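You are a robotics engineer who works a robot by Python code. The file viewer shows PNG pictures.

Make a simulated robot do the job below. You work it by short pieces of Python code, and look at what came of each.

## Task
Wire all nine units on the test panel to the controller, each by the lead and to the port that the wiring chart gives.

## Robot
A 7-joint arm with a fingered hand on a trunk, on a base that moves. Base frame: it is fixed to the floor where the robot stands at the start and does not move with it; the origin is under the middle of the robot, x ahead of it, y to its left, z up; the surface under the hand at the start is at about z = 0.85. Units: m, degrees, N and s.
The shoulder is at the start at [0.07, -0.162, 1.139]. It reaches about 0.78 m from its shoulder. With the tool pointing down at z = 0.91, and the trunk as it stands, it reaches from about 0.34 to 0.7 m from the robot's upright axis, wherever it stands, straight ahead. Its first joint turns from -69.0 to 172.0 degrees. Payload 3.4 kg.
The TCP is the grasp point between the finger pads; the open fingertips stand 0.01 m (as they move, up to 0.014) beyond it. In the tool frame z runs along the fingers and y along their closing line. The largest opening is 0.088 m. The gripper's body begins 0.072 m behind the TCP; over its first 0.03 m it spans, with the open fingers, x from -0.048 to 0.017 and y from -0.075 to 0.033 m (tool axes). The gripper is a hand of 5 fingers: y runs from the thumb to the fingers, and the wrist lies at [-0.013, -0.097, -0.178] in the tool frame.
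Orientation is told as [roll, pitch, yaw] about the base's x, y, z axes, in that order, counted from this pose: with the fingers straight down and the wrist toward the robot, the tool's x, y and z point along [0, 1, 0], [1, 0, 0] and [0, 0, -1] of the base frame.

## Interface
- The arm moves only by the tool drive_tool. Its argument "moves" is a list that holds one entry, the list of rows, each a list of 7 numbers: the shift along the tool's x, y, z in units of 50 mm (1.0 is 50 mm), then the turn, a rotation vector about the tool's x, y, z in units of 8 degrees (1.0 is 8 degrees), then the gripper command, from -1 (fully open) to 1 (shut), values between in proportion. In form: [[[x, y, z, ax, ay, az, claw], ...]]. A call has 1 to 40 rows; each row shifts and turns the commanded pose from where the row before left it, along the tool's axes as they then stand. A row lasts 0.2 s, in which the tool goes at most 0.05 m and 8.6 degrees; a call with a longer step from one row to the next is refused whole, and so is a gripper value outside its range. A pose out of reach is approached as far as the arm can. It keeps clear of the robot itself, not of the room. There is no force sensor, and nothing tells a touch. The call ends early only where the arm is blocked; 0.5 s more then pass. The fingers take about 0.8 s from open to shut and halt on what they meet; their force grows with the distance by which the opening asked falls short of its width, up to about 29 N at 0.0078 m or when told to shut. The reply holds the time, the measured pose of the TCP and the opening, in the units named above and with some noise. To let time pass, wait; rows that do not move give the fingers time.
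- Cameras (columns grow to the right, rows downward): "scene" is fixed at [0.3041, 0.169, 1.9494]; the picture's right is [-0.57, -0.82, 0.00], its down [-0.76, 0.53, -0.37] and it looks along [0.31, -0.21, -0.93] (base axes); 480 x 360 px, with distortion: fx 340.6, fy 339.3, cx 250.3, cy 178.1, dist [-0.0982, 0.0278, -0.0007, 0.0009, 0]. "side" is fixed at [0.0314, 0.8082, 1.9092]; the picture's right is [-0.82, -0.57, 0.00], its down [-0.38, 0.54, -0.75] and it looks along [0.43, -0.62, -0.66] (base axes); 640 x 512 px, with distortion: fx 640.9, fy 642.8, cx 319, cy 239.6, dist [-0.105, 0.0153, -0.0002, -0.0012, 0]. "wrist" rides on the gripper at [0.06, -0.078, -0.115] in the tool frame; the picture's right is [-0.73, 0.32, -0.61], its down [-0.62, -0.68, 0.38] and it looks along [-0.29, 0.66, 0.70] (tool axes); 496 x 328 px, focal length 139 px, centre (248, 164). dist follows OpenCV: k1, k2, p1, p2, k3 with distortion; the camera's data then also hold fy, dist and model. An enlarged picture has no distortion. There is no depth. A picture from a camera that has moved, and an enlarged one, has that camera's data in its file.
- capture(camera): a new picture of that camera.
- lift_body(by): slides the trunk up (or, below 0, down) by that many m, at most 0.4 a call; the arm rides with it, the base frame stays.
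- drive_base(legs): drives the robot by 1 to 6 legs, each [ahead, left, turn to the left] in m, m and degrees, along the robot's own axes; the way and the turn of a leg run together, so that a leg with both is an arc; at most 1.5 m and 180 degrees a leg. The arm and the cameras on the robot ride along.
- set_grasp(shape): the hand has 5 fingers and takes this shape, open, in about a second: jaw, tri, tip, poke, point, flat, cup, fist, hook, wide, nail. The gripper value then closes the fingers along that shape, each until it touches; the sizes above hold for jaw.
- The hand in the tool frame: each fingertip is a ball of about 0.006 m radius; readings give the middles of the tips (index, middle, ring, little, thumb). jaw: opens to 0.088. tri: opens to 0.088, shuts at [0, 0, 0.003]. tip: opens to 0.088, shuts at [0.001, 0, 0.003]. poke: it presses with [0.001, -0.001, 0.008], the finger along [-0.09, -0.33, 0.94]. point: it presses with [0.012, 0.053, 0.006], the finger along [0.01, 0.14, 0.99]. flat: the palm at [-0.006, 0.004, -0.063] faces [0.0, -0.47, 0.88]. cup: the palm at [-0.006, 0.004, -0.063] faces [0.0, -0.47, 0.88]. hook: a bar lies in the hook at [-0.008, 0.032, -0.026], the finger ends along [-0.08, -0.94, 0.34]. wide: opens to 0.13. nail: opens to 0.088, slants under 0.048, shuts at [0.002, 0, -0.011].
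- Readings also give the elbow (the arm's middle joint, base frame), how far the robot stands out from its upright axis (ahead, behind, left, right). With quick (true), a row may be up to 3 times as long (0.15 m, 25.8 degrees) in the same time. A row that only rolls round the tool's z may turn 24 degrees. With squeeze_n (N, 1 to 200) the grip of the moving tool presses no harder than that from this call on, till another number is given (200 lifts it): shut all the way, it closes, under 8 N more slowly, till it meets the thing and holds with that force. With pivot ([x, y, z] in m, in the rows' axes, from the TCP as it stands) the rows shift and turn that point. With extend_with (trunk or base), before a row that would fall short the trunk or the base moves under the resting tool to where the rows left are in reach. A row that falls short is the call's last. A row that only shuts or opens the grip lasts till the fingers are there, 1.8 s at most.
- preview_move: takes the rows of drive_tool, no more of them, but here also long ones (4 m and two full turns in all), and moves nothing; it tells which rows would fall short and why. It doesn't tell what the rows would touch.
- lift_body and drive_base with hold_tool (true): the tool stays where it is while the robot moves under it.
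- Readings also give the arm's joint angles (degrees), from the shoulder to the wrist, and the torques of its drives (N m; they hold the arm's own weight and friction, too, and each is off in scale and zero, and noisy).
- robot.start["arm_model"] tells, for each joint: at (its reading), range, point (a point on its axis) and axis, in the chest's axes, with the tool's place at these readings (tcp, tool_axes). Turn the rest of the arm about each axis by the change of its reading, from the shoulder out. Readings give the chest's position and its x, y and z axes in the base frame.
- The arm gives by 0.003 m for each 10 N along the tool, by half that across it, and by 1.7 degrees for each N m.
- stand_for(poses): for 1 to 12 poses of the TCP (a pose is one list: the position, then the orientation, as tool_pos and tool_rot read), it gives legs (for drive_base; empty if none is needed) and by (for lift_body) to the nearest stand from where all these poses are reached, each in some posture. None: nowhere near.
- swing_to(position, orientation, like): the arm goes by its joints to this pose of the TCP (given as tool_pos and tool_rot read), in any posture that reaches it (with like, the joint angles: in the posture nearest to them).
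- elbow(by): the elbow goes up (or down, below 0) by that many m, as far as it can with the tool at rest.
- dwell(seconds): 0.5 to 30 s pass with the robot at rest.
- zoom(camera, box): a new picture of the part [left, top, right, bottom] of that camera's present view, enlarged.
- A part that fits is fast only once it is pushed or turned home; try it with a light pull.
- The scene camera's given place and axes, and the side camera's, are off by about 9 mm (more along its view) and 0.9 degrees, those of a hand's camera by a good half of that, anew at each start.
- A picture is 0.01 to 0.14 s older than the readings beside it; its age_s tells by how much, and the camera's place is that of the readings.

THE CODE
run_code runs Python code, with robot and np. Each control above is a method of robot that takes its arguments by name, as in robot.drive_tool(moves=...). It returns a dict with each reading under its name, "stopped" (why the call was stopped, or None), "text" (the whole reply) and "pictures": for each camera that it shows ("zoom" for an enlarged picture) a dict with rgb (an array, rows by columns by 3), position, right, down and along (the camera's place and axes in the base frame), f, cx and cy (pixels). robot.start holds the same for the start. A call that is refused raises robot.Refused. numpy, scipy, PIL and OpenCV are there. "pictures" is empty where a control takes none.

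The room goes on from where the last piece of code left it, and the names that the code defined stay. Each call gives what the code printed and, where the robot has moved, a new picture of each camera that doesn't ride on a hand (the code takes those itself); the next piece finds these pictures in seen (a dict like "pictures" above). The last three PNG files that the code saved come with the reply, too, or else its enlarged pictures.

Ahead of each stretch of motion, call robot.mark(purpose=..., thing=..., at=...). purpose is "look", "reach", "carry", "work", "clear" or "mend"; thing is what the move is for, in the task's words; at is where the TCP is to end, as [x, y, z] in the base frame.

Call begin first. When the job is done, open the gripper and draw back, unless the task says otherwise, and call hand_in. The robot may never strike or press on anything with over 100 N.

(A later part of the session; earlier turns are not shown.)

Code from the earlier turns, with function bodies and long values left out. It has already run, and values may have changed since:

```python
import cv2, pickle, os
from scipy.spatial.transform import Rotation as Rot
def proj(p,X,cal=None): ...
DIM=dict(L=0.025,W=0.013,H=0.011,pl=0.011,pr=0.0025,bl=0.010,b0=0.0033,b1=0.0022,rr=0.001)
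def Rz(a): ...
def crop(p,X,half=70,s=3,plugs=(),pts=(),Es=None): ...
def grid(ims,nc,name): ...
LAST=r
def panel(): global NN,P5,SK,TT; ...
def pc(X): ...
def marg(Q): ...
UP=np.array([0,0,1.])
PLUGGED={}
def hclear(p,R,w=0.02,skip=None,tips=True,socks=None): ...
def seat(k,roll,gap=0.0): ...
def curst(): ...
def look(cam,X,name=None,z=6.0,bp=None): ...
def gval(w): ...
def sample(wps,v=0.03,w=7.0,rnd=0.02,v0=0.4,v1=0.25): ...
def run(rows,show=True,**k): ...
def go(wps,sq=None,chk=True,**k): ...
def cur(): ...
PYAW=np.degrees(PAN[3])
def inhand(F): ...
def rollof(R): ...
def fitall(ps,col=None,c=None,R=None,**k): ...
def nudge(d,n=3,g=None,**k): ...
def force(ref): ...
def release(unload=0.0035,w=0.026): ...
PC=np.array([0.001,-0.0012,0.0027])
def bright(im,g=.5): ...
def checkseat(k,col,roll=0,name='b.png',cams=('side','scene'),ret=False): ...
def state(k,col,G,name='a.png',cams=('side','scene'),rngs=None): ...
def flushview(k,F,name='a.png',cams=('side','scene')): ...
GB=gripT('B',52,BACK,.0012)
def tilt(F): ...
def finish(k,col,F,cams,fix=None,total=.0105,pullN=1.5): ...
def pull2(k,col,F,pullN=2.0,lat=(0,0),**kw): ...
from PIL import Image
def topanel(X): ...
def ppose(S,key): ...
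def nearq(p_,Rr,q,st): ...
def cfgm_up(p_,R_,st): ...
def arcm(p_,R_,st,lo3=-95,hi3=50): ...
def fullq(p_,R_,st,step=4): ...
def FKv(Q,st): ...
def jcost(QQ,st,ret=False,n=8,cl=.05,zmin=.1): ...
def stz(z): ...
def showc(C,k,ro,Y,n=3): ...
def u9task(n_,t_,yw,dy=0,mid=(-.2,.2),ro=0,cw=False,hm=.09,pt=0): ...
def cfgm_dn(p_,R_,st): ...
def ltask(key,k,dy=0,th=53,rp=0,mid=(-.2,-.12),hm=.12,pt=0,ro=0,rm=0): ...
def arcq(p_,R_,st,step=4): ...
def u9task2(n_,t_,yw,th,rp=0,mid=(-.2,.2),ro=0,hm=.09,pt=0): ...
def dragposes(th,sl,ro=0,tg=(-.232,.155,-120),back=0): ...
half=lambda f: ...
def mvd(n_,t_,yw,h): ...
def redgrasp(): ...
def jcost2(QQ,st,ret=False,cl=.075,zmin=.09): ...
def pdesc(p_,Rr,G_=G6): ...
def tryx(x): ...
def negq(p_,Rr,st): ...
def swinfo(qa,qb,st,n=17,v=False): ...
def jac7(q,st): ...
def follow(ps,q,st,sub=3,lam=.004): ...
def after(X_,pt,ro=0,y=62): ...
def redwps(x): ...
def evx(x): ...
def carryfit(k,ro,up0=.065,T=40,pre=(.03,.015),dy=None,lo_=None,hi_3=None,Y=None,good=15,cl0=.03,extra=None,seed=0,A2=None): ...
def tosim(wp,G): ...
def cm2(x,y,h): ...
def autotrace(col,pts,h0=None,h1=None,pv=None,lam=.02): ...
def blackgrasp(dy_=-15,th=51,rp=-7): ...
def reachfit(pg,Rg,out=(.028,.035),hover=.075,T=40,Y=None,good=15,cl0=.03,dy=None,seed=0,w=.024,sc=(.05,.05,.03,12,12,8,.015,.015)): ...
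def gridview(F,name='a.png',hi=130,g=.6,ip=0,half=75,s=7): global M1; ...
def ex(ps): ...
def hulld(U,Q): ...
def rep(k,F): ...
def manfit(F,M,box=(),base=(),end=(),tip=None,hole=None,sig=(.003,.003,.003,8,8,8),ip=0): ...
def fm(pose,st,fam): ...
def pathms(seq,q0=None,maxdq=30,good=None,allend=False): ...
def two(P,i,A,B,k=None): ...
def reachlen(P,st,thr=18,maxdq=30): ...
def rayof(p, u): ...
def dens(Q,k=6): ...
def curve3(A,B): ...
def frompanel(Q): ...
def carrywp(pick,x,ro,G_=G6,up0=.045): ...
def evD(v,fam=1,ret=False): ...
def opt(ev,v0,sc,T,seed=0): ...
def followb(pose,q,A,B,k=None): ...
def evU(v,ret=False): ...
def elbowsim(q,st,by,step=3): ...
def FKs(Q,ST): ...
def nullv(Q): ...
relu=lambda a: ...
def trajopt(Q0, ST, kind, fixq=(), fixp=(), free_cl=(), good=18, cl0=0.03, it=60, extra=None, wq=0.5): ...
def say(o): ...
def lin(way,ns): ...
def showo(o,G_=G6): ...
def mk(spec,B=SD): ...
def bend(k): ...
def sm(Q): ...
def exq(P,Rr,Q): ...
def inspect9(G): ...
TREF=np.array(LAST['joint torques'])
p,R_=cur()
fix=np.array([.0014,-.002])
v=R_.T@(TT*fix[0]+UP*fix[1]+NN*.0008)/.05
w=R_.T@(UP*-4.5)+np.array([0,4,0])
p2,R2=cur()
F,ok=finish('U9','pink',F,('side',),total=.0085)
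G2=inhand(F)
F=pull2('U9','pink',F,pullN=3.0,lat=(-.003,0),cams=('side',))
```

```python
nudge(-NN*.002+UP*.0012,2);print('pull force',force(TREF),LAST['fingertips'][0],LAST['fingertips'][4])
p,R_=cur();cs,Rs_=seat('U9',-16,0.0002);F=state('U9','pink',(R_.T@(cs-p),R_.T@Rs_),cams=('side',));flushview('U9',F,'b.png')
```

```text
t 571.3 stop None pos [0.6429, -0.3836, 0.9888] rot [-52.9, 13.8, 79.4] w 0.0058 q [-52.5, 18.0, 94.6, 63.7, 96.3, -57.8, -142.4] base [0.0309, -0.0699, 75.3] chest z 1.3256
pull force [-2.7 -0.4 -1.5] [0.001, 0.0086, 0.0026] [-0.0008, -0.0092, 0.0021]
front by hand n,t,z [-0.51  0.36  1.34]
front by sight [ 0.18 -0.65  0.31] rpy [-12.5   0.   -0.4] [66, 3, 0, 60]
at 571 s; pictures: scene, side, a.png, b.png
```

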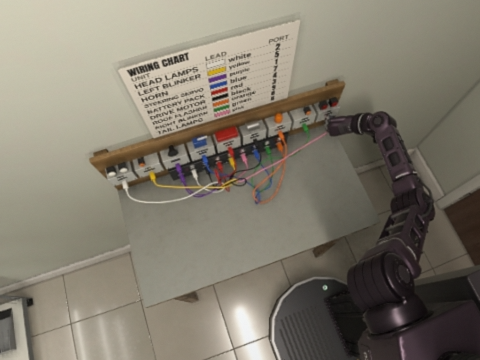

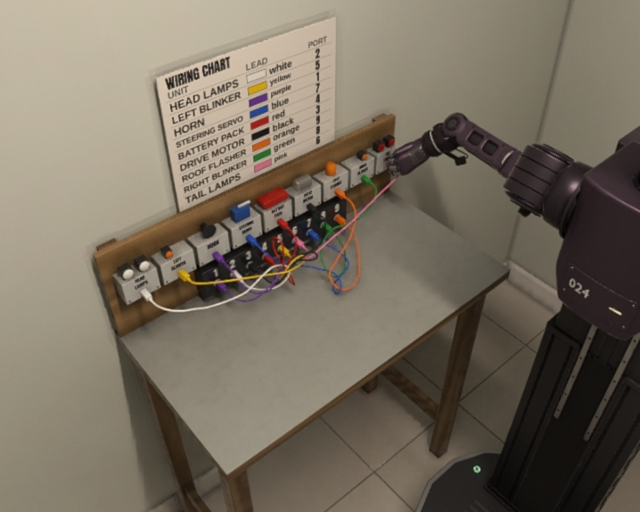

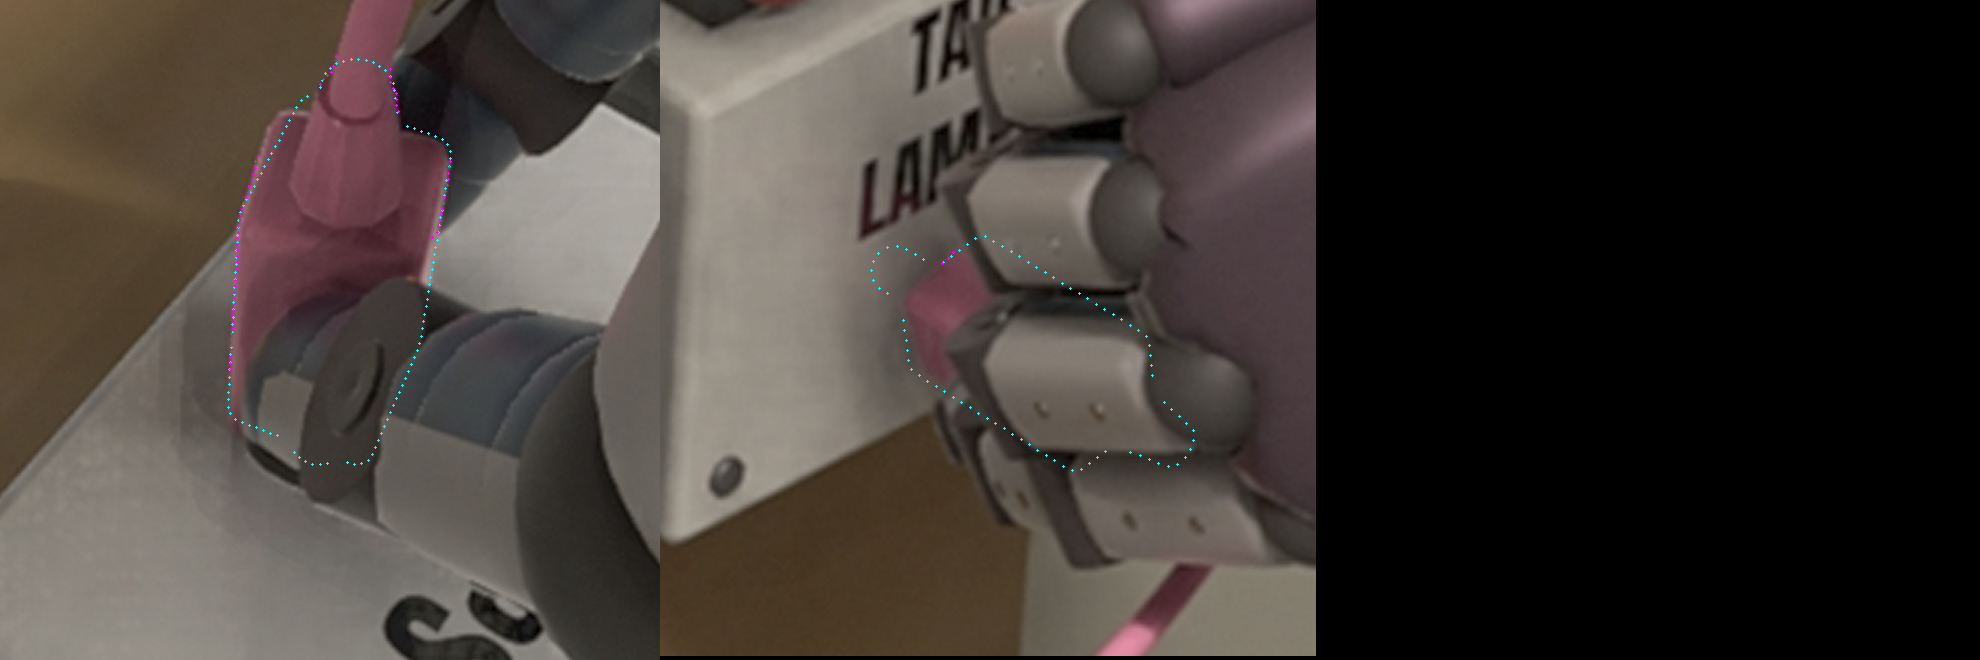

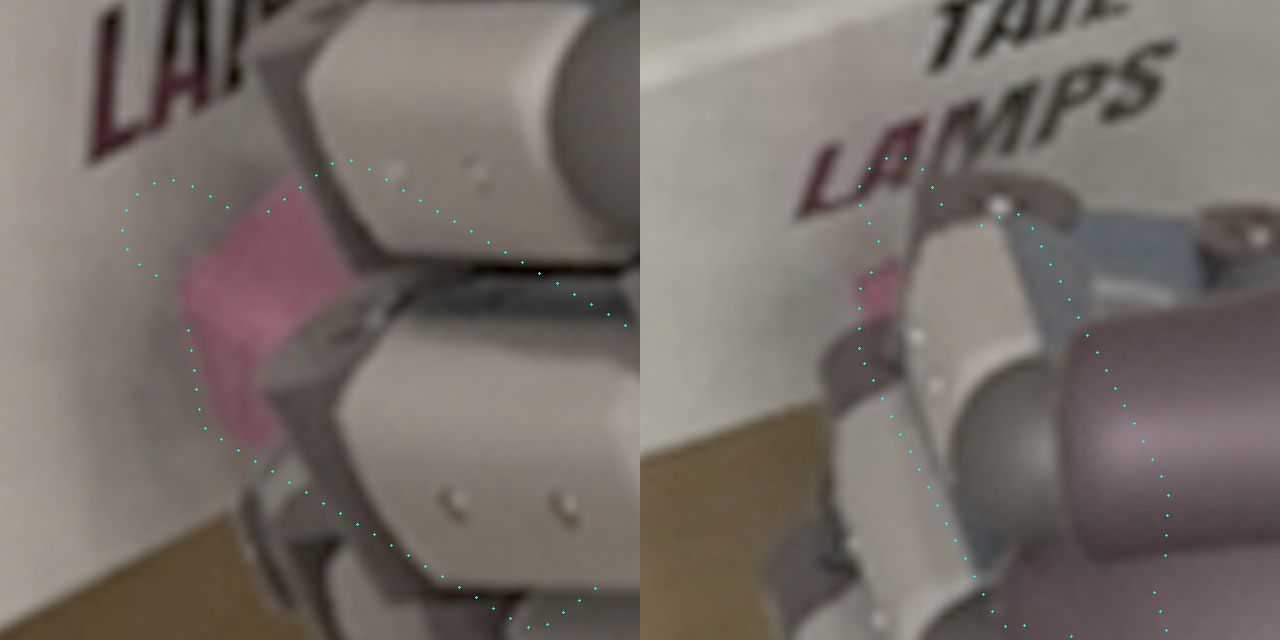

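```python
PLUGGED['U9']='pink';p,R_=cur();q_=np.array(LAST['joint angles']);st=curst()
for dn,dt,du,yw_ in((-.13,0,.1,0),(-.12,.03,.1,-15),(-.12,-.02,.1,0),(-.14,0,.1,-15)):
    wpf=[(p-NN*.009+UP*.02,R_,gval(.026)),(p-NN*.03+UP*.05,R_,gval(.03)),(p+NN*dn+TT*dt+UP*du,Rz(yw_)@R_,-1.)]
    ps_=sample([(p,R_,gval(.026))]+wpf,v=.026,rnd=.012);Qf=follow(ps_,q_,st);print(dn,dt,du,yw_,len(ps_),Qf[-1].round(),marg(Qf).min().round(),[round(hclear(a,b,(1-g)*.044,skip='U9')[0],3) for a,b,g in ps_])
```

```text
-0.13 0 0.1 0 9 [ -59.   -7.  103.  105.   96.  -64. -121.] 7.0 [np.float64(0.014), np.float64(0.024), np.float64(0.04), np.float64(0.061), np.float64(0.083), np.float64(0.099), np.float64(0.113), np.float64(0.124), np.float64(0.131)]
-0.12 0.03 0.1 -15 9 [ -60.   -8.  102.  107.   84.  -57. -105.] 6.0 [np.float64(0.014), np.float64(0.024), np.float64(0.039), np.float64(0.06), np.float64(0.08), np.float64(0.097), np.float64(0.11), np.float64(0.119), np.float64(0.125)]
-0.12 -0.02 0.1 0 9 [ -59.   -5.  101.  108.   93.  -62. -117.] 7.0 [np.float64(0.014), np.float64(0.023), np.float64(0.038), np.float64(0.058), np.float64(0.078), np.float64(0.09), np.float64(0.102), np.float64(0.113), np.float64(0.12)]
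-0.14 0 0.1 -15 9 [-59. -12. 100. 117.  79. -56. -98.] 7.0 [np.float64(0.015), np.float64(0.025), np.float64(0.043), np.float64(0.067), np.float64(0.086), np.float64(0.1), np.float64(0.113), np.float64(0.123), np.float64(0.129)]
at 571 s; pictures: none, as the robot has not moved
```

```python
release(0.0012,0.026);p,R_=cur()
wpf=[(p-NN*.009+UP*.02,R_,gval(.026)),(p-NN*.03+UP*.05,R_,gval(.03)),(p-NN*.12+UP*.09,R_,-1.)]
robot.mark(purpose='clear',thing='plug of the pink lead',at=[float(a) for a in wpf[-1][0]])
go(wpf,v=.026,rnd=.012)
ROLL=dict(U7=78,P6=-7,U9=-16,U5=-3,U6=-4);CK={}
for k in ['U%d'%i for i in range(1,10)]+['P%d'%i for i in range(1,10)]:CK[k]=checkseat(k,PLUGGED[k],ROLL.get(k,0),None)
def sheet(ks,name):
    ims=[]
    for k in ks:
        im=cv2.resize(CK[k]['ims'][0],(390,390),interpolation=cv2.INTER_AREA).copy();cv2.putText(im,k+' '+PLUGGED[k],(8,380),0,.8,(255,255,0),2);ims.append(im)
    grid(ims,5,name)
sheet(['U%d'%i for i in range(1,10)],'a.png');sheet(['P%d'%i for i in range(1,10)],'b.png')
```

```text
t 575.7 stop None pos [0.5258, -0.353, 1.0795] rot [-52.9, 13.8, 79.3] w 0.0752 q [-47.7, -1.6, 113.7, 102.6, 86.2, -77.2, -122.3] base [0.0308, -0.0698, 75.3] chest z 1.325
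err n,t,z mm [-1.23 -0.14 -2.23] rot [ 0.12  0.04 -0.03]
U1 white front [-0.21 -0.03  0.08] rpy [-5.8  0.2  0.3] [106, 72]
U2 yellow front [-0.63  0.28  0.29] rpy [16.5 -0.   3.8] [101, 68]
U3 purple front [-0.04 -0.05 -0.05] rpy [-9.2  0.3  0.2] [90, 70]
U4 blue front [-0.23 -0.18  0.21] rpy [-2.4 -0.   0.6] [96, 71]
U5 red front [ 0.04  0.04 -0.06] rpy [-3.7  0.2 -0.2] [94, 72]
U6 black front [ 0.13 -0.05 -0.09] rpy [-4.2 -0.2 -0.7] [80, 60]
U7 orange front [-0.16 -0.04 -0.01] rpy [78.5 -0.7 -0.2] [88, 68]
U8 green front [ 0.08  0.07 -0.1 ] rpy [-15.7   0.2  -1.5] [89, 67]
U9 pink front [ 0.44 -0.15 -0.01] rpy [-22.4  -0.7  -1.2] [85, 67]
P1 purple front [-0.27 -0.01 -0.08] rpy [ 5.9 -0.4  0.5] [85, 66]
P2 white front [-0.47 -0.3   0.23] rpy [-3.2 -0.8  0.6] [82, 68]
P3 black front [-0.15 -0.03  0.12] rpy [-1.2  0.   0.6] [63, 45]
P4 red front [-0.05 -0.02 -0.13] rpy [ 2.5 -0.1  0. ] [71, 68]
P5 yellow front [ 0.07 -0.02 -0.  ] rpy [-2.8  0.2 -0.2] [78, 67]
P6 pink front [-0.26 -0.04  0.08] rpy [-11.3   0.5  -0.3] [73, 65]
P7 blue front [-0.02  0.04  0.02] rpy [-2.5  0.1  0.2] [90, 66]
P8 green front [-0.13  0.08 -0.09] rpy [-3.9 -0.9 -2.4] [67, 65]
P9 orange front [-0.14 -0.1  -0.06] rpy [12.7 -0.7 -1.1] [79, 65]
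at 594 s; pictures: scene, side, a.png, b.png
```

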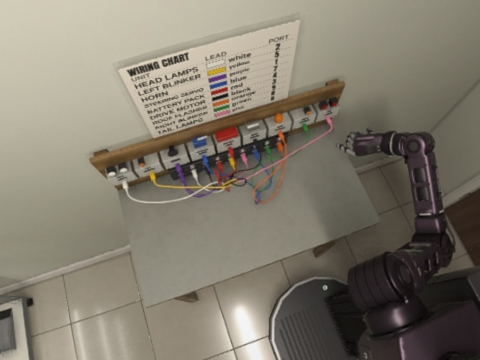

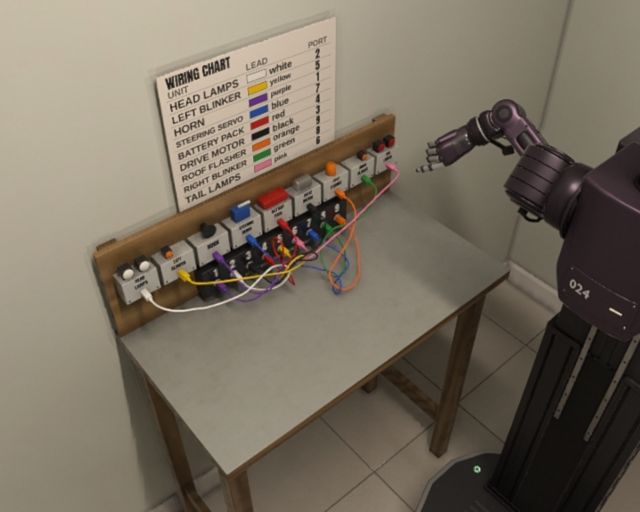

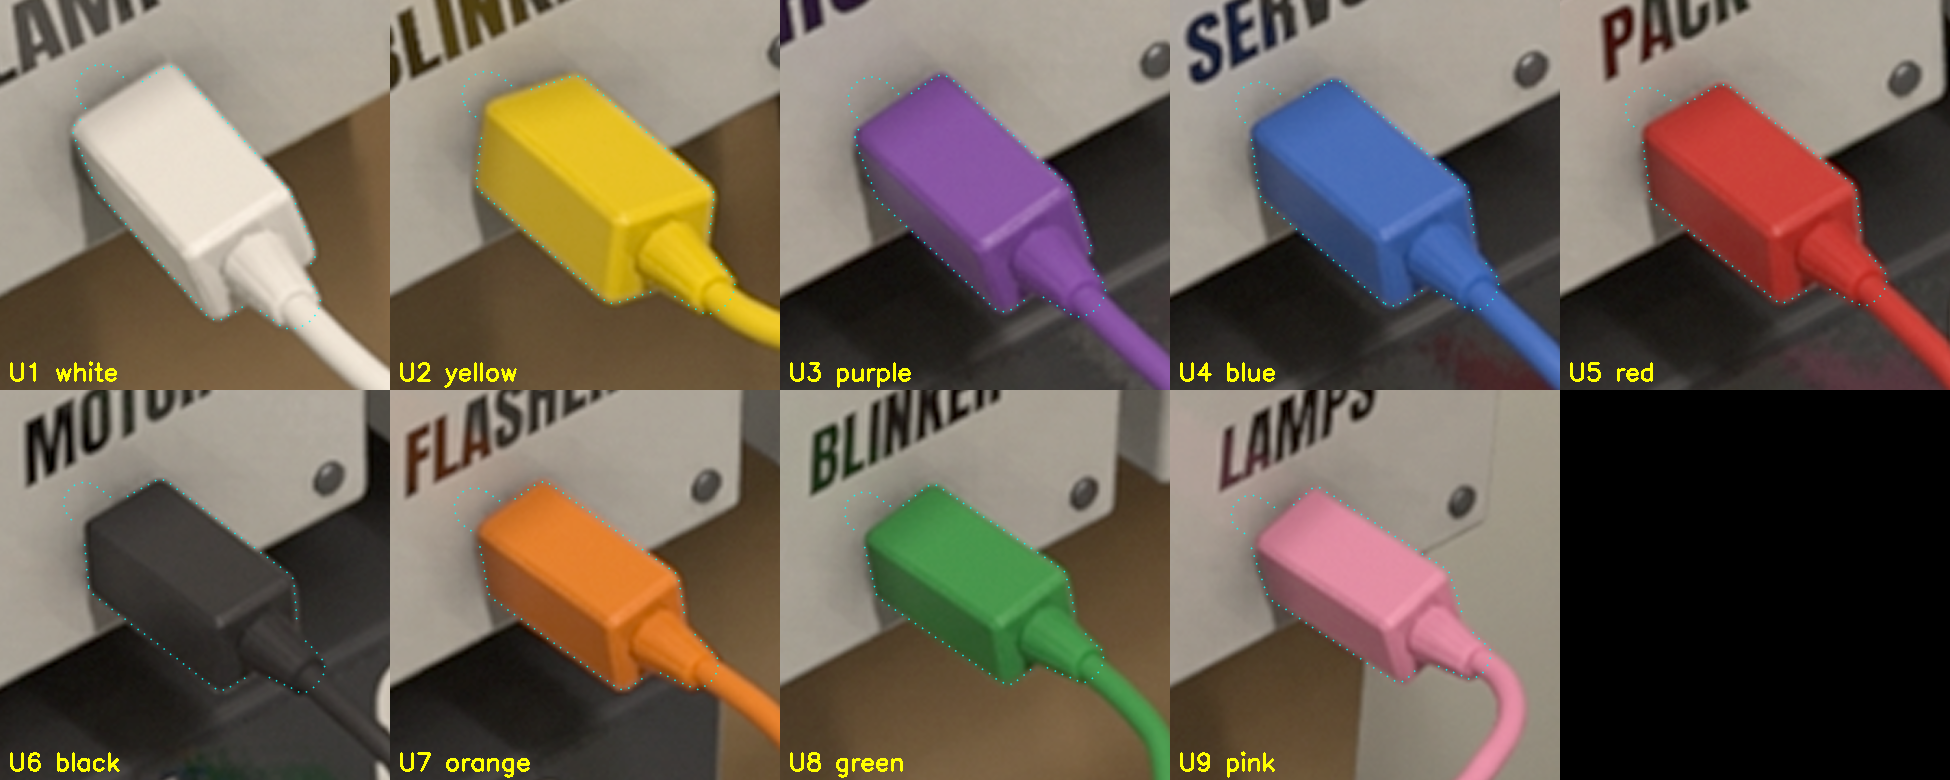

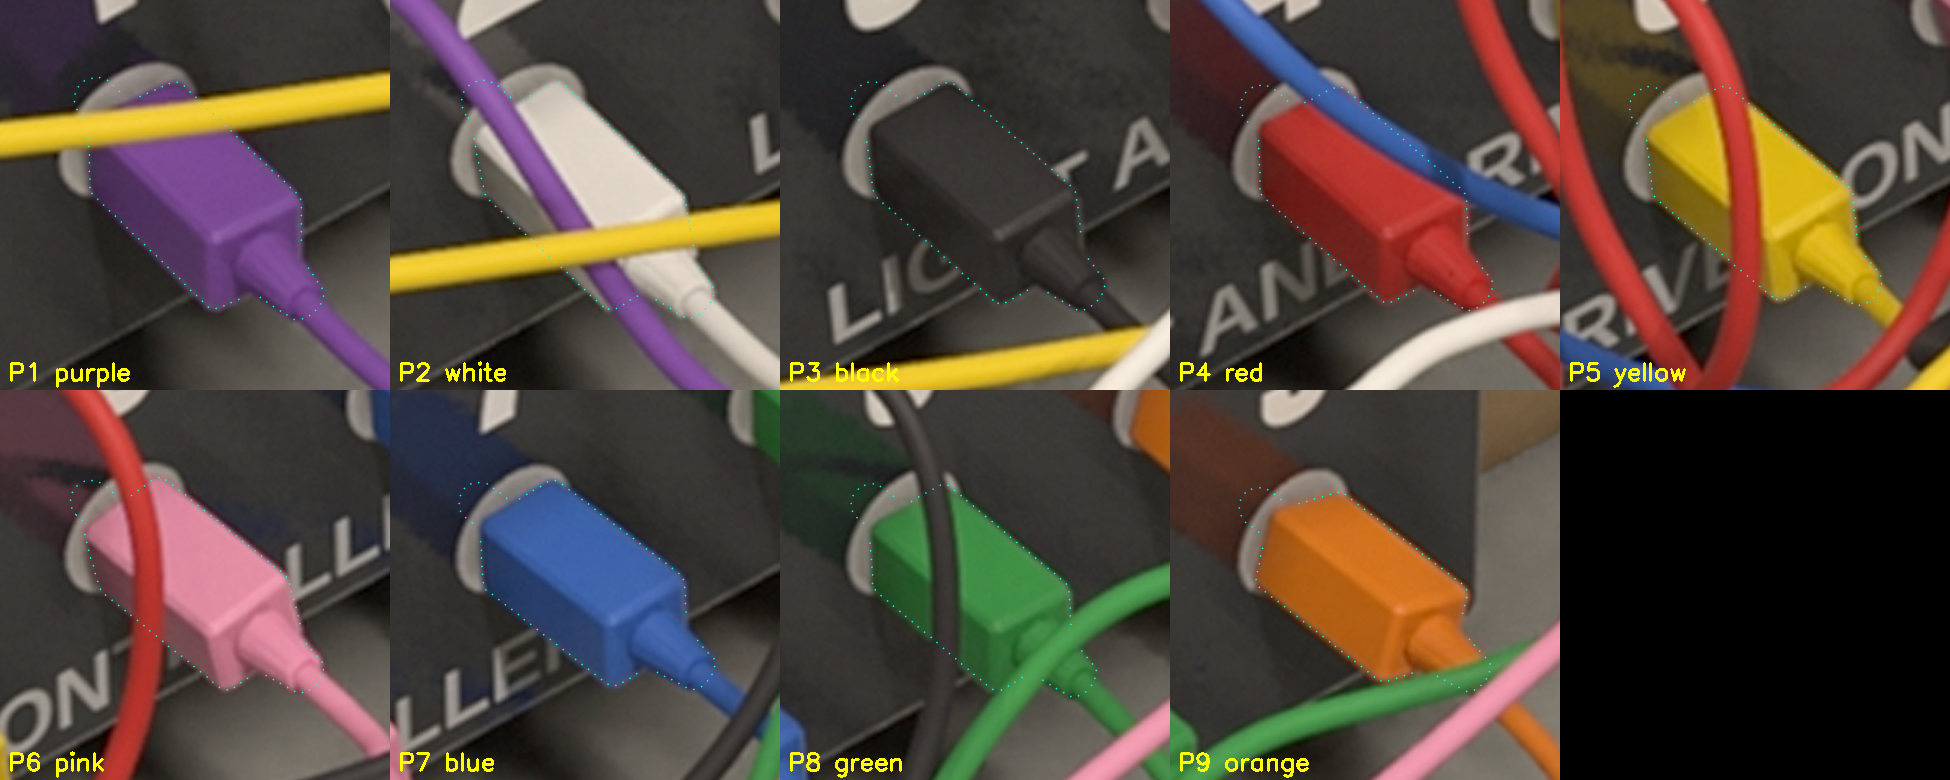

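```python
import os,glob
print(os.getcwd());fs=sorted(glob.glob('*_zoom.png')+glob.glob('*/*_zoom.png'));print(len(fs),fs[:3],fs[-3:]);print([f for f in os.listdir('.') if 'zoom' not in f][:30])
if fs:print(Image.open(fs[-1]).info)
grid([bright(crop(look(cm,SK['U2']-NN*.015,z=6),SK['U2']-NN*.015,75,6),.75) for cm in('side','scene')],2,'a.png')
```

```text
/workdir/runs/start0
1320 ['pics/002_zoom.png', 'pics/003_zoom.png', 'pics/004_zoom.png'] ['pics/989_zoom.png', 'pics/990_zoom.png', 'pics/991_zoom.png']
['now.json', '.link', '.new', 'a.png', '.mark', 'c.png', '.shown', 'printed.txt', 'pics', 'b.png']
{}
at 597 s; pictures: a.png
```

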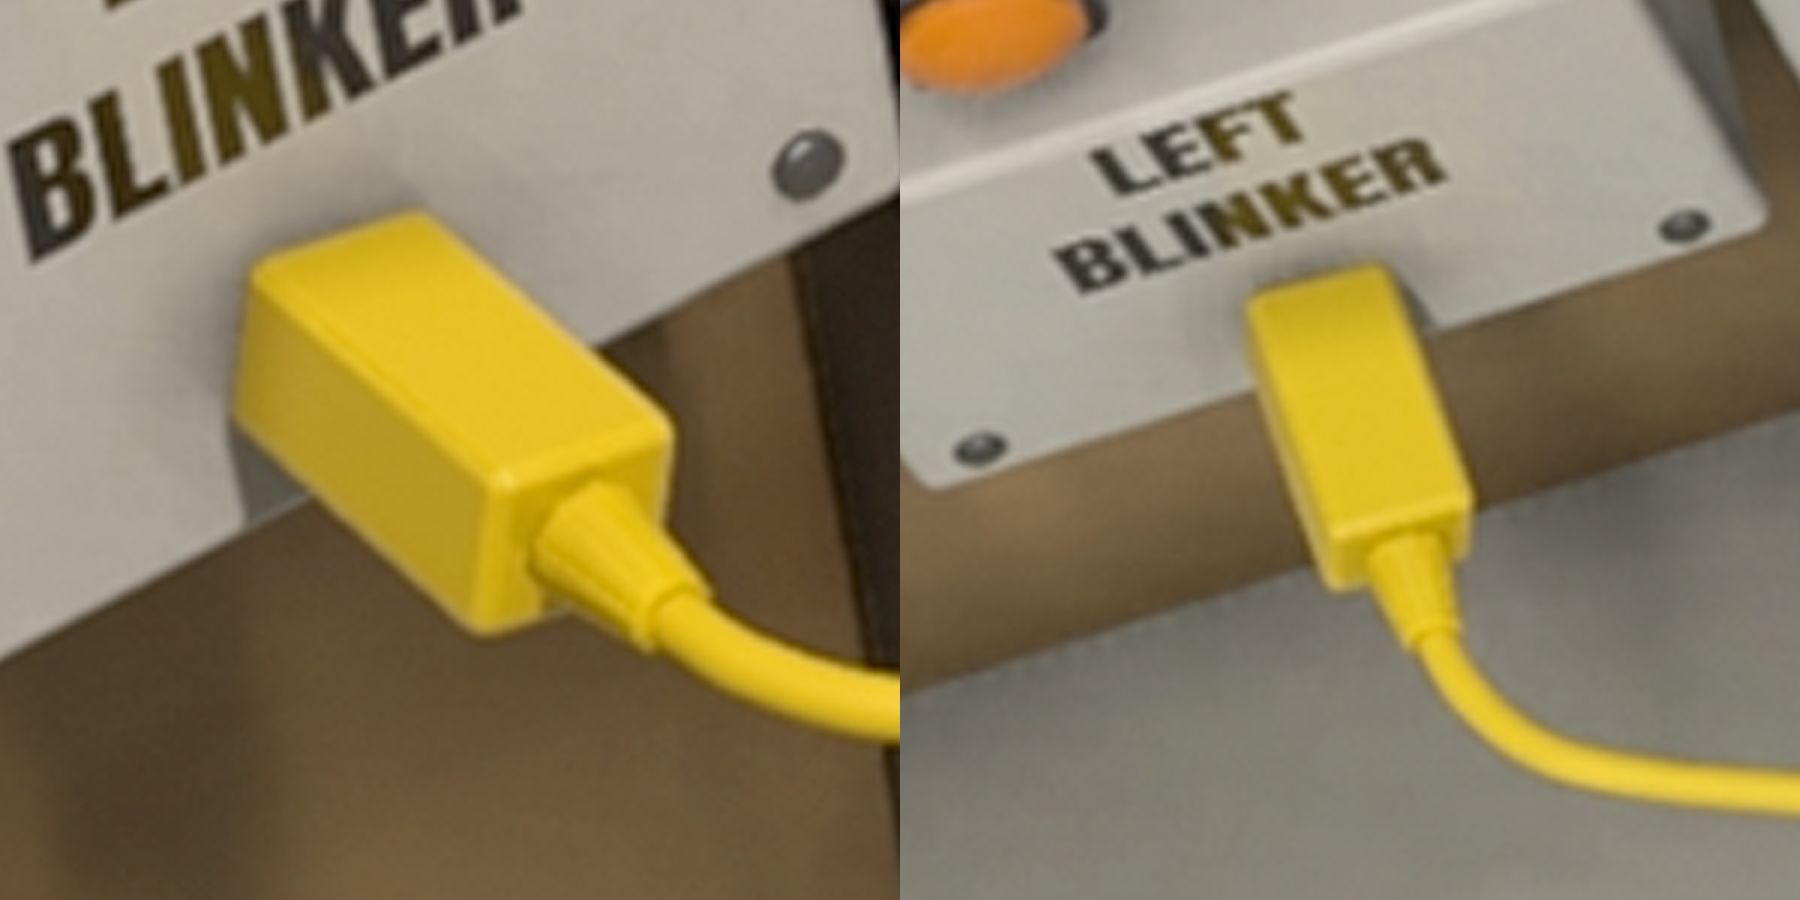

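```python
fs=sorted(glob.glob('pics/*_zoom.png'),key=lambda f:int(os.path.basename(f).split('_')[0]));TH={}
for f in fs:im=Image.open(f).convert('RGB');TH[f]=(im.size,np.asarray(im.resize((32,24)),float))
def history(k,roll):
    c,R=seat(k,roll,0.0005);ps=[look(cm,c) for cm in('side','scene')];hits=[]
    for p in ps:
        t=np.asarray(Image.fromarray(p['rgb']).resize((32,24)),float);t=t/t.mean();sz=p['rgb'].shape[1::-1]
        d=sorted([(np.abs(a/a.mean()-t).mean(),f) for f,(s,a) in TH.items() if s==sz]);hits.append([(f,round(x,3)) for x,f in d[:8] if x<.2])
    return ps,hits
for k,ro_ in(('U2',16),):
    psU,hits=history(k,ro_);print(hits)
grid([cv2.resize(np.asarray(Image.open(f).convert('RGB')),(480,384)) for f,x in sorted(hits[0],key=lambda a:int(a[0][5:].split('_')[0]))],4,'a.png');print(sorted(hits[0],key=lambda a:int(a[0][5:].split('_')[0])))
```

```text
[[('pics/3470_zoom.png', np.float64(0.001)), ('pics/3539_zoom.png', np.float64(0.037)), ('pics/1785_zoom.png', np.float64(0.093)), ('pics/1790_zoom.png', np.float64(0.093)), ('pics/1794_zoom.png', np.float64(0.093)), ('pics/1793_zoom.png', np.float64(0.093)), ('pics/1789_zoom.png', np.float64(0.093)), ('pics/1368_zoom.png', np.float64(0.153))], [('pics/3472_zoom.png', np.float64(0.001)), ('pics/3541_zoom.png', np.float64(0.033)), ('pics/1786_zoom.png', np.float64(0.064)), ('pics/1792_zoom.png', np.float64(0.064)), ('pics/1791_zoom.png', np.float64(0.064)), ('pics/1795_zoom.png', np.float64(0.064)), ('pics/1796_zoom.png', np.float64(0.064)), ('pics/1370_zoom.png', np.float64(0.187))]]
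[('pics/1368_zoom.png', np.float64(0.153)), ('pics/1785_zoom.png', np.float64(0.093)), ('pics/1789_zoom.png', np.float64(0.093)), ('pics/1790_zoom.png', np.float64(0.093)), ('pics/1793_zoom.png', np.float64(0.093)), ('pics/1794_zoom.png', np.float64(0.093)), ('pics/3470_zoom.png', np.float64(0.001)), ('pics/3539_zoom.png', np.float64(0.037))]
at 599 s; pictures: a.png
```

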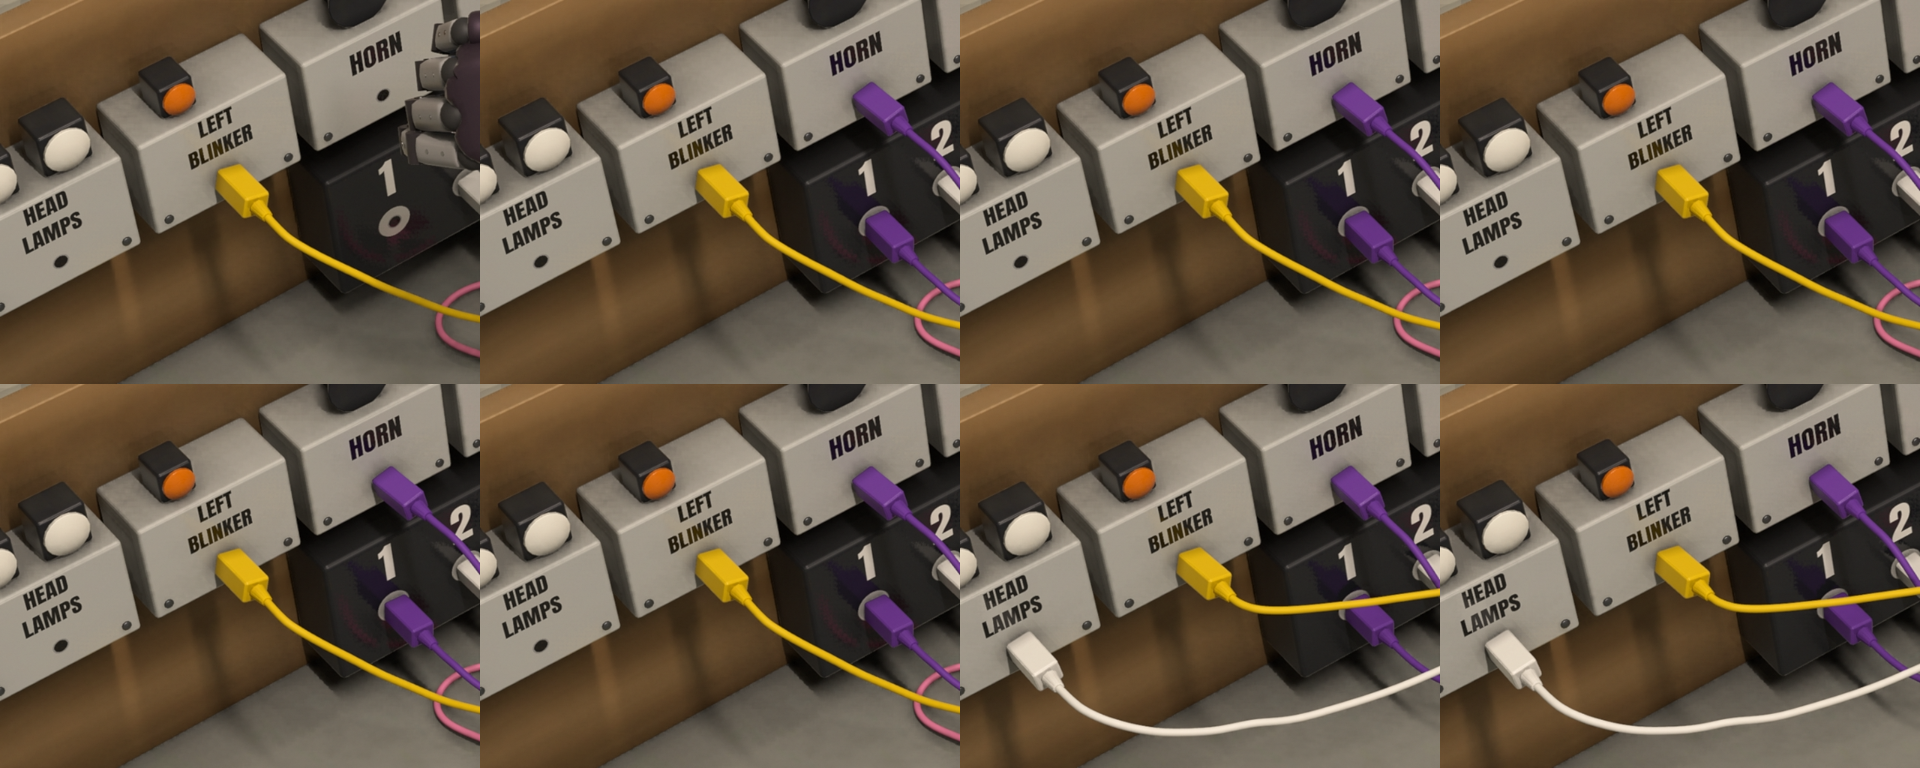

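```python
def fitpair(k,col,ps,files,roll,sig=(.002,.0004,.0004,15,3,3)):
    qs=[]
    for p,f in zip(ps,files):
        q={a:b for a,b in p.items() if a in('position','right','down','along','f','cx','cy','cam','read','tool','fy','dist','model','age_s')};q['rgb']=p['rgb'] if f is None else np.asarray(Image.open(f).convert('RGB'));qs.append(q)
    c,R=seat(k,roll,0.0005);F=fitall(qs,col,c,R,sig=sig,rngs=(8,5,3,2.5),quiet=True)
    print(k,files,'front',((pc(F['c']+F['R'][:,0]*DIM['L']/2)-pc(SK[k]))*1e3).round(2),'rpy',Rot.from_matrix(Rz(-PYAW)@F['R']).as_euler('xyz',degrees=True).round(1),[len(E) for p,E in F['Es']]);return qs,F
print(psU[0].keys())
qa,Fa_=fitpair('U2','yellow',psU,('pics/1794_zoom.png','pics/1796_zoom.png'),16)
fitpair('U2','yellow',psU,('pics/3470_zoom.png','pics/3472_zoom.png'),16)
qb,Fb_=fitpair('U2','yellow',psU,(None,None),16)
c=Fa_['c'];grid([bright(crop(q,c,55,8,[(Fa_['c'],Fa_['R'])]),.75) for q in(qa[0],qb[0])],2,'a.png');grid([bright(crop(q,c,55,8,[(Fa_['c'],Fa_['R'])]),.75) for q in(qa[1],qb[1])],2,'b.png')
for k,ro_ in(('P6',-7),('P5',0),('P8',0)):
    ps_,h_=history(k,ro_);print(k,h_)
```

```text
dict_keys(['position', 'right', 'down', 'along', 'f', 'cx', 'cy', 'age_s', 'rgb', 'cam', 'read', 'tool'])
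U2 ('pics/1794_zoom.png', 'pics/1796_zoom.png') front [-0.04 -0.04 -0.28] rpy [15.3 -1.2  0.8] [99, 65]
U2 ('pics/3470_zoom.png', 'pics/3472_zoom.png') front [-0.38  0.33  0.23] rpy [16.4 -0.4  4.1] [101, 66]
U2 (None, None) front [-0.38  0.33  0.22] rpy [16.3 -0.4  4.1] [101, 65]
P6 [[('pics/3522_zoom.png', np.float64(0.001)), ('pics/2720_zoom.png', np.float64(0.148))], [('pics/3524_zoom.png', np.float64(0.001)), ('pics/2721_zoom.png', np.float64(0.119))]]
P5 [[('pics/3518_zoom.png', np.float64(0.001))], [('pics/3520_zoom.png', np.float64(0.001)), ('pics/1380_zoom.png', np.float64(0.159))]]
P8 [[('pics/3530_zoom.png', np.float64(0.001))], [('pics/3532_zoom.png', np.float64(0.001)), ('pics/1384_zoom.png', np.float64(0.11)), ('pics/3536_zoom.png', np.float64(0.192)), ('pics/1386_zoom.png', np.float64(0.199))]]
at 603 s; pictures: a.png, b.png
```

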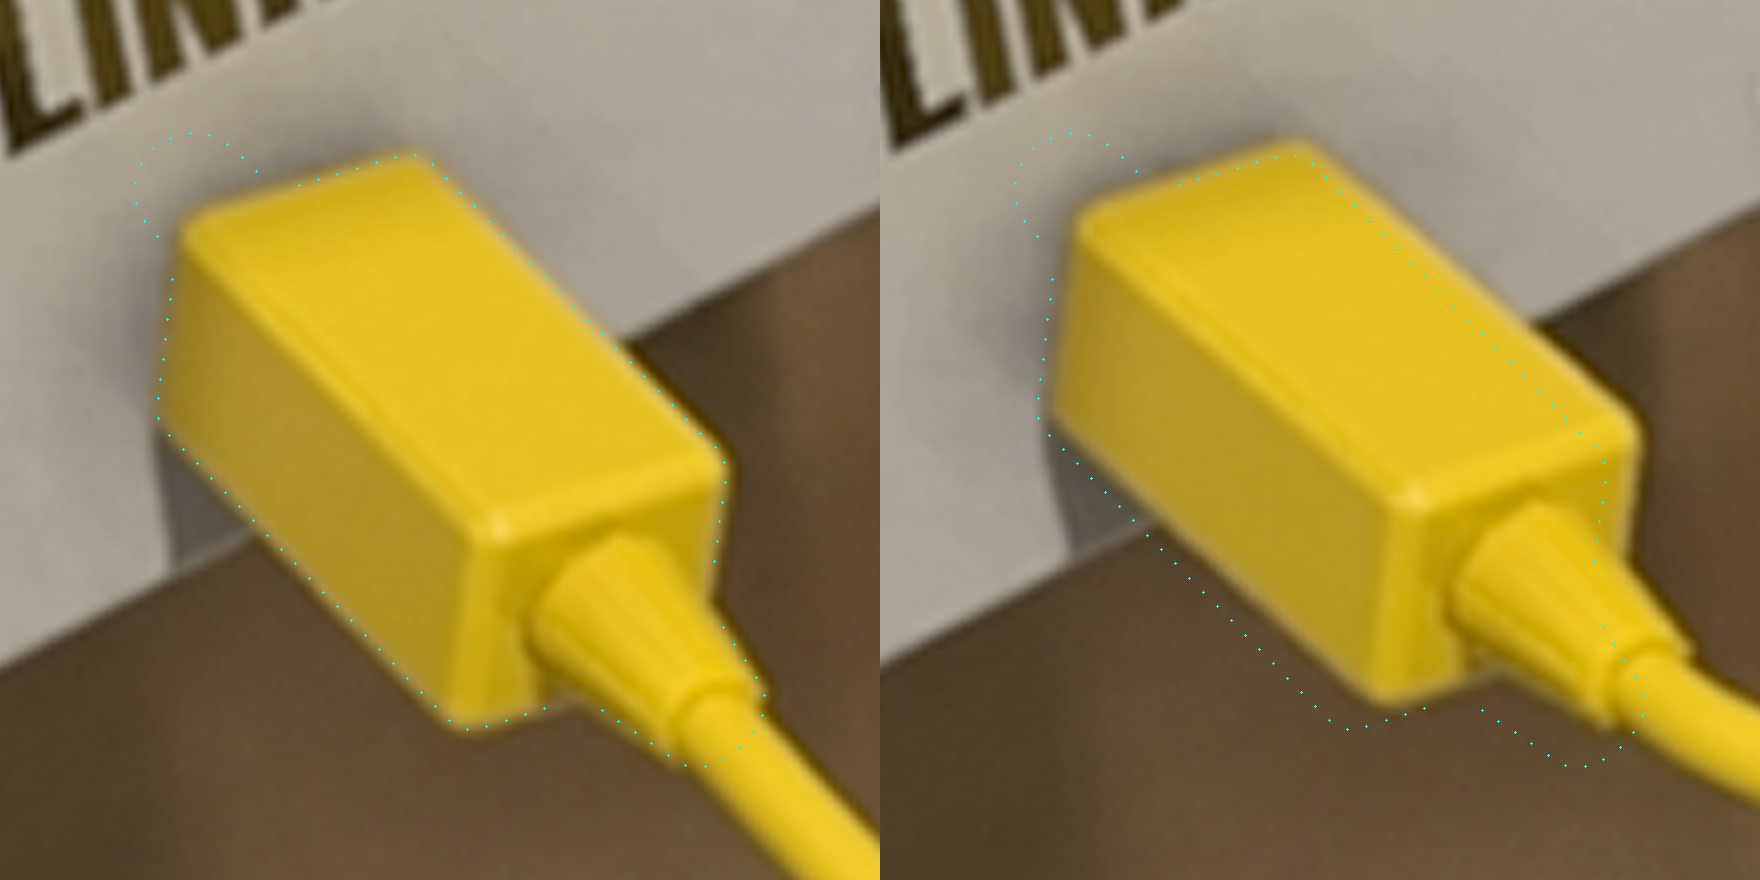

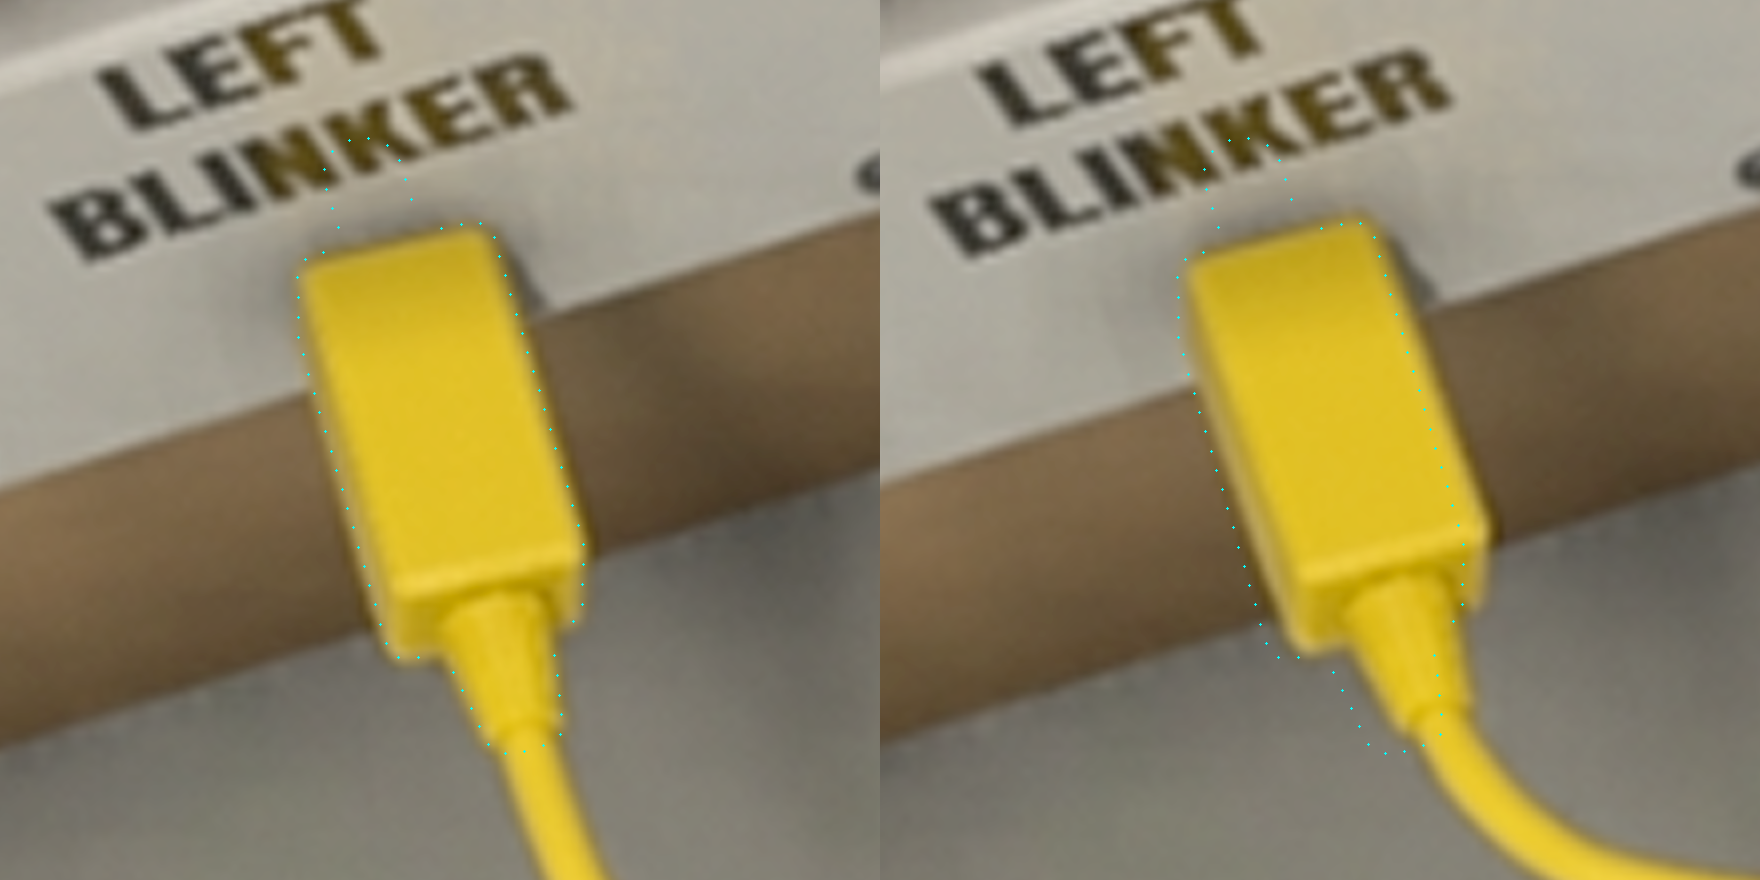

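```python
ps6,h_=history('P6',-7);qa6,F6a=fitpair('P6','pink',ps6,('pics/2720_zoom.png','pics/2721_zoom.png'),-7);qb6,F6b=fitpair('P6','pink',ps6,(None,None),-10)
grid([bright(crop(q,F6a['c'],60,4,[(F6a['c'],F6a['R'])]),.75) for q in(qa6[0],qb6[0],qa6[1],qb6[1])],4,'b.png')
ims=[]
for k in('U2','U9','P6'):
    q=topanel(SK[k])[0];Xc=frompanel([-.04,q[1]+(.02 if k=='U2' else -.02),q[2]])[0];p=look('scene',Xc,z=5)
    g=np.mgrid[0:640,0:640];Qp=np.c_[.005-g[0].ravel()/640*.11,q[1]+(-.025 if k=='U2' else -.085)+g[1].ravel()/640*.11,np.full(640*640,q[2])];U=proj(p,frompanel(Qp)).reshape(640,640,2).astype(np.float32)
    im=bright(cv2.remap(p['rgb'],U[...,0],U[...,1],cv2.INTER_CUBIC),.75).copy();cv2.putText(im,k,(10,630),0,1,(255,255,0),2);ims.append(im)
grid(ims,3,'a.png')
```

```text
P6 ('pics/2720_zoom.png', 'pics/2721_zoom.png') front [-0.62 -0.56  0.89] rpy [-6.8 -0.9  1.6] [85, 66]
P6 (None, None) front [-0.62 -0.45  0.74] rpy [-10.   0.  -0.] [72, 65]
at 608 s; pictures: b.png, a.png
```

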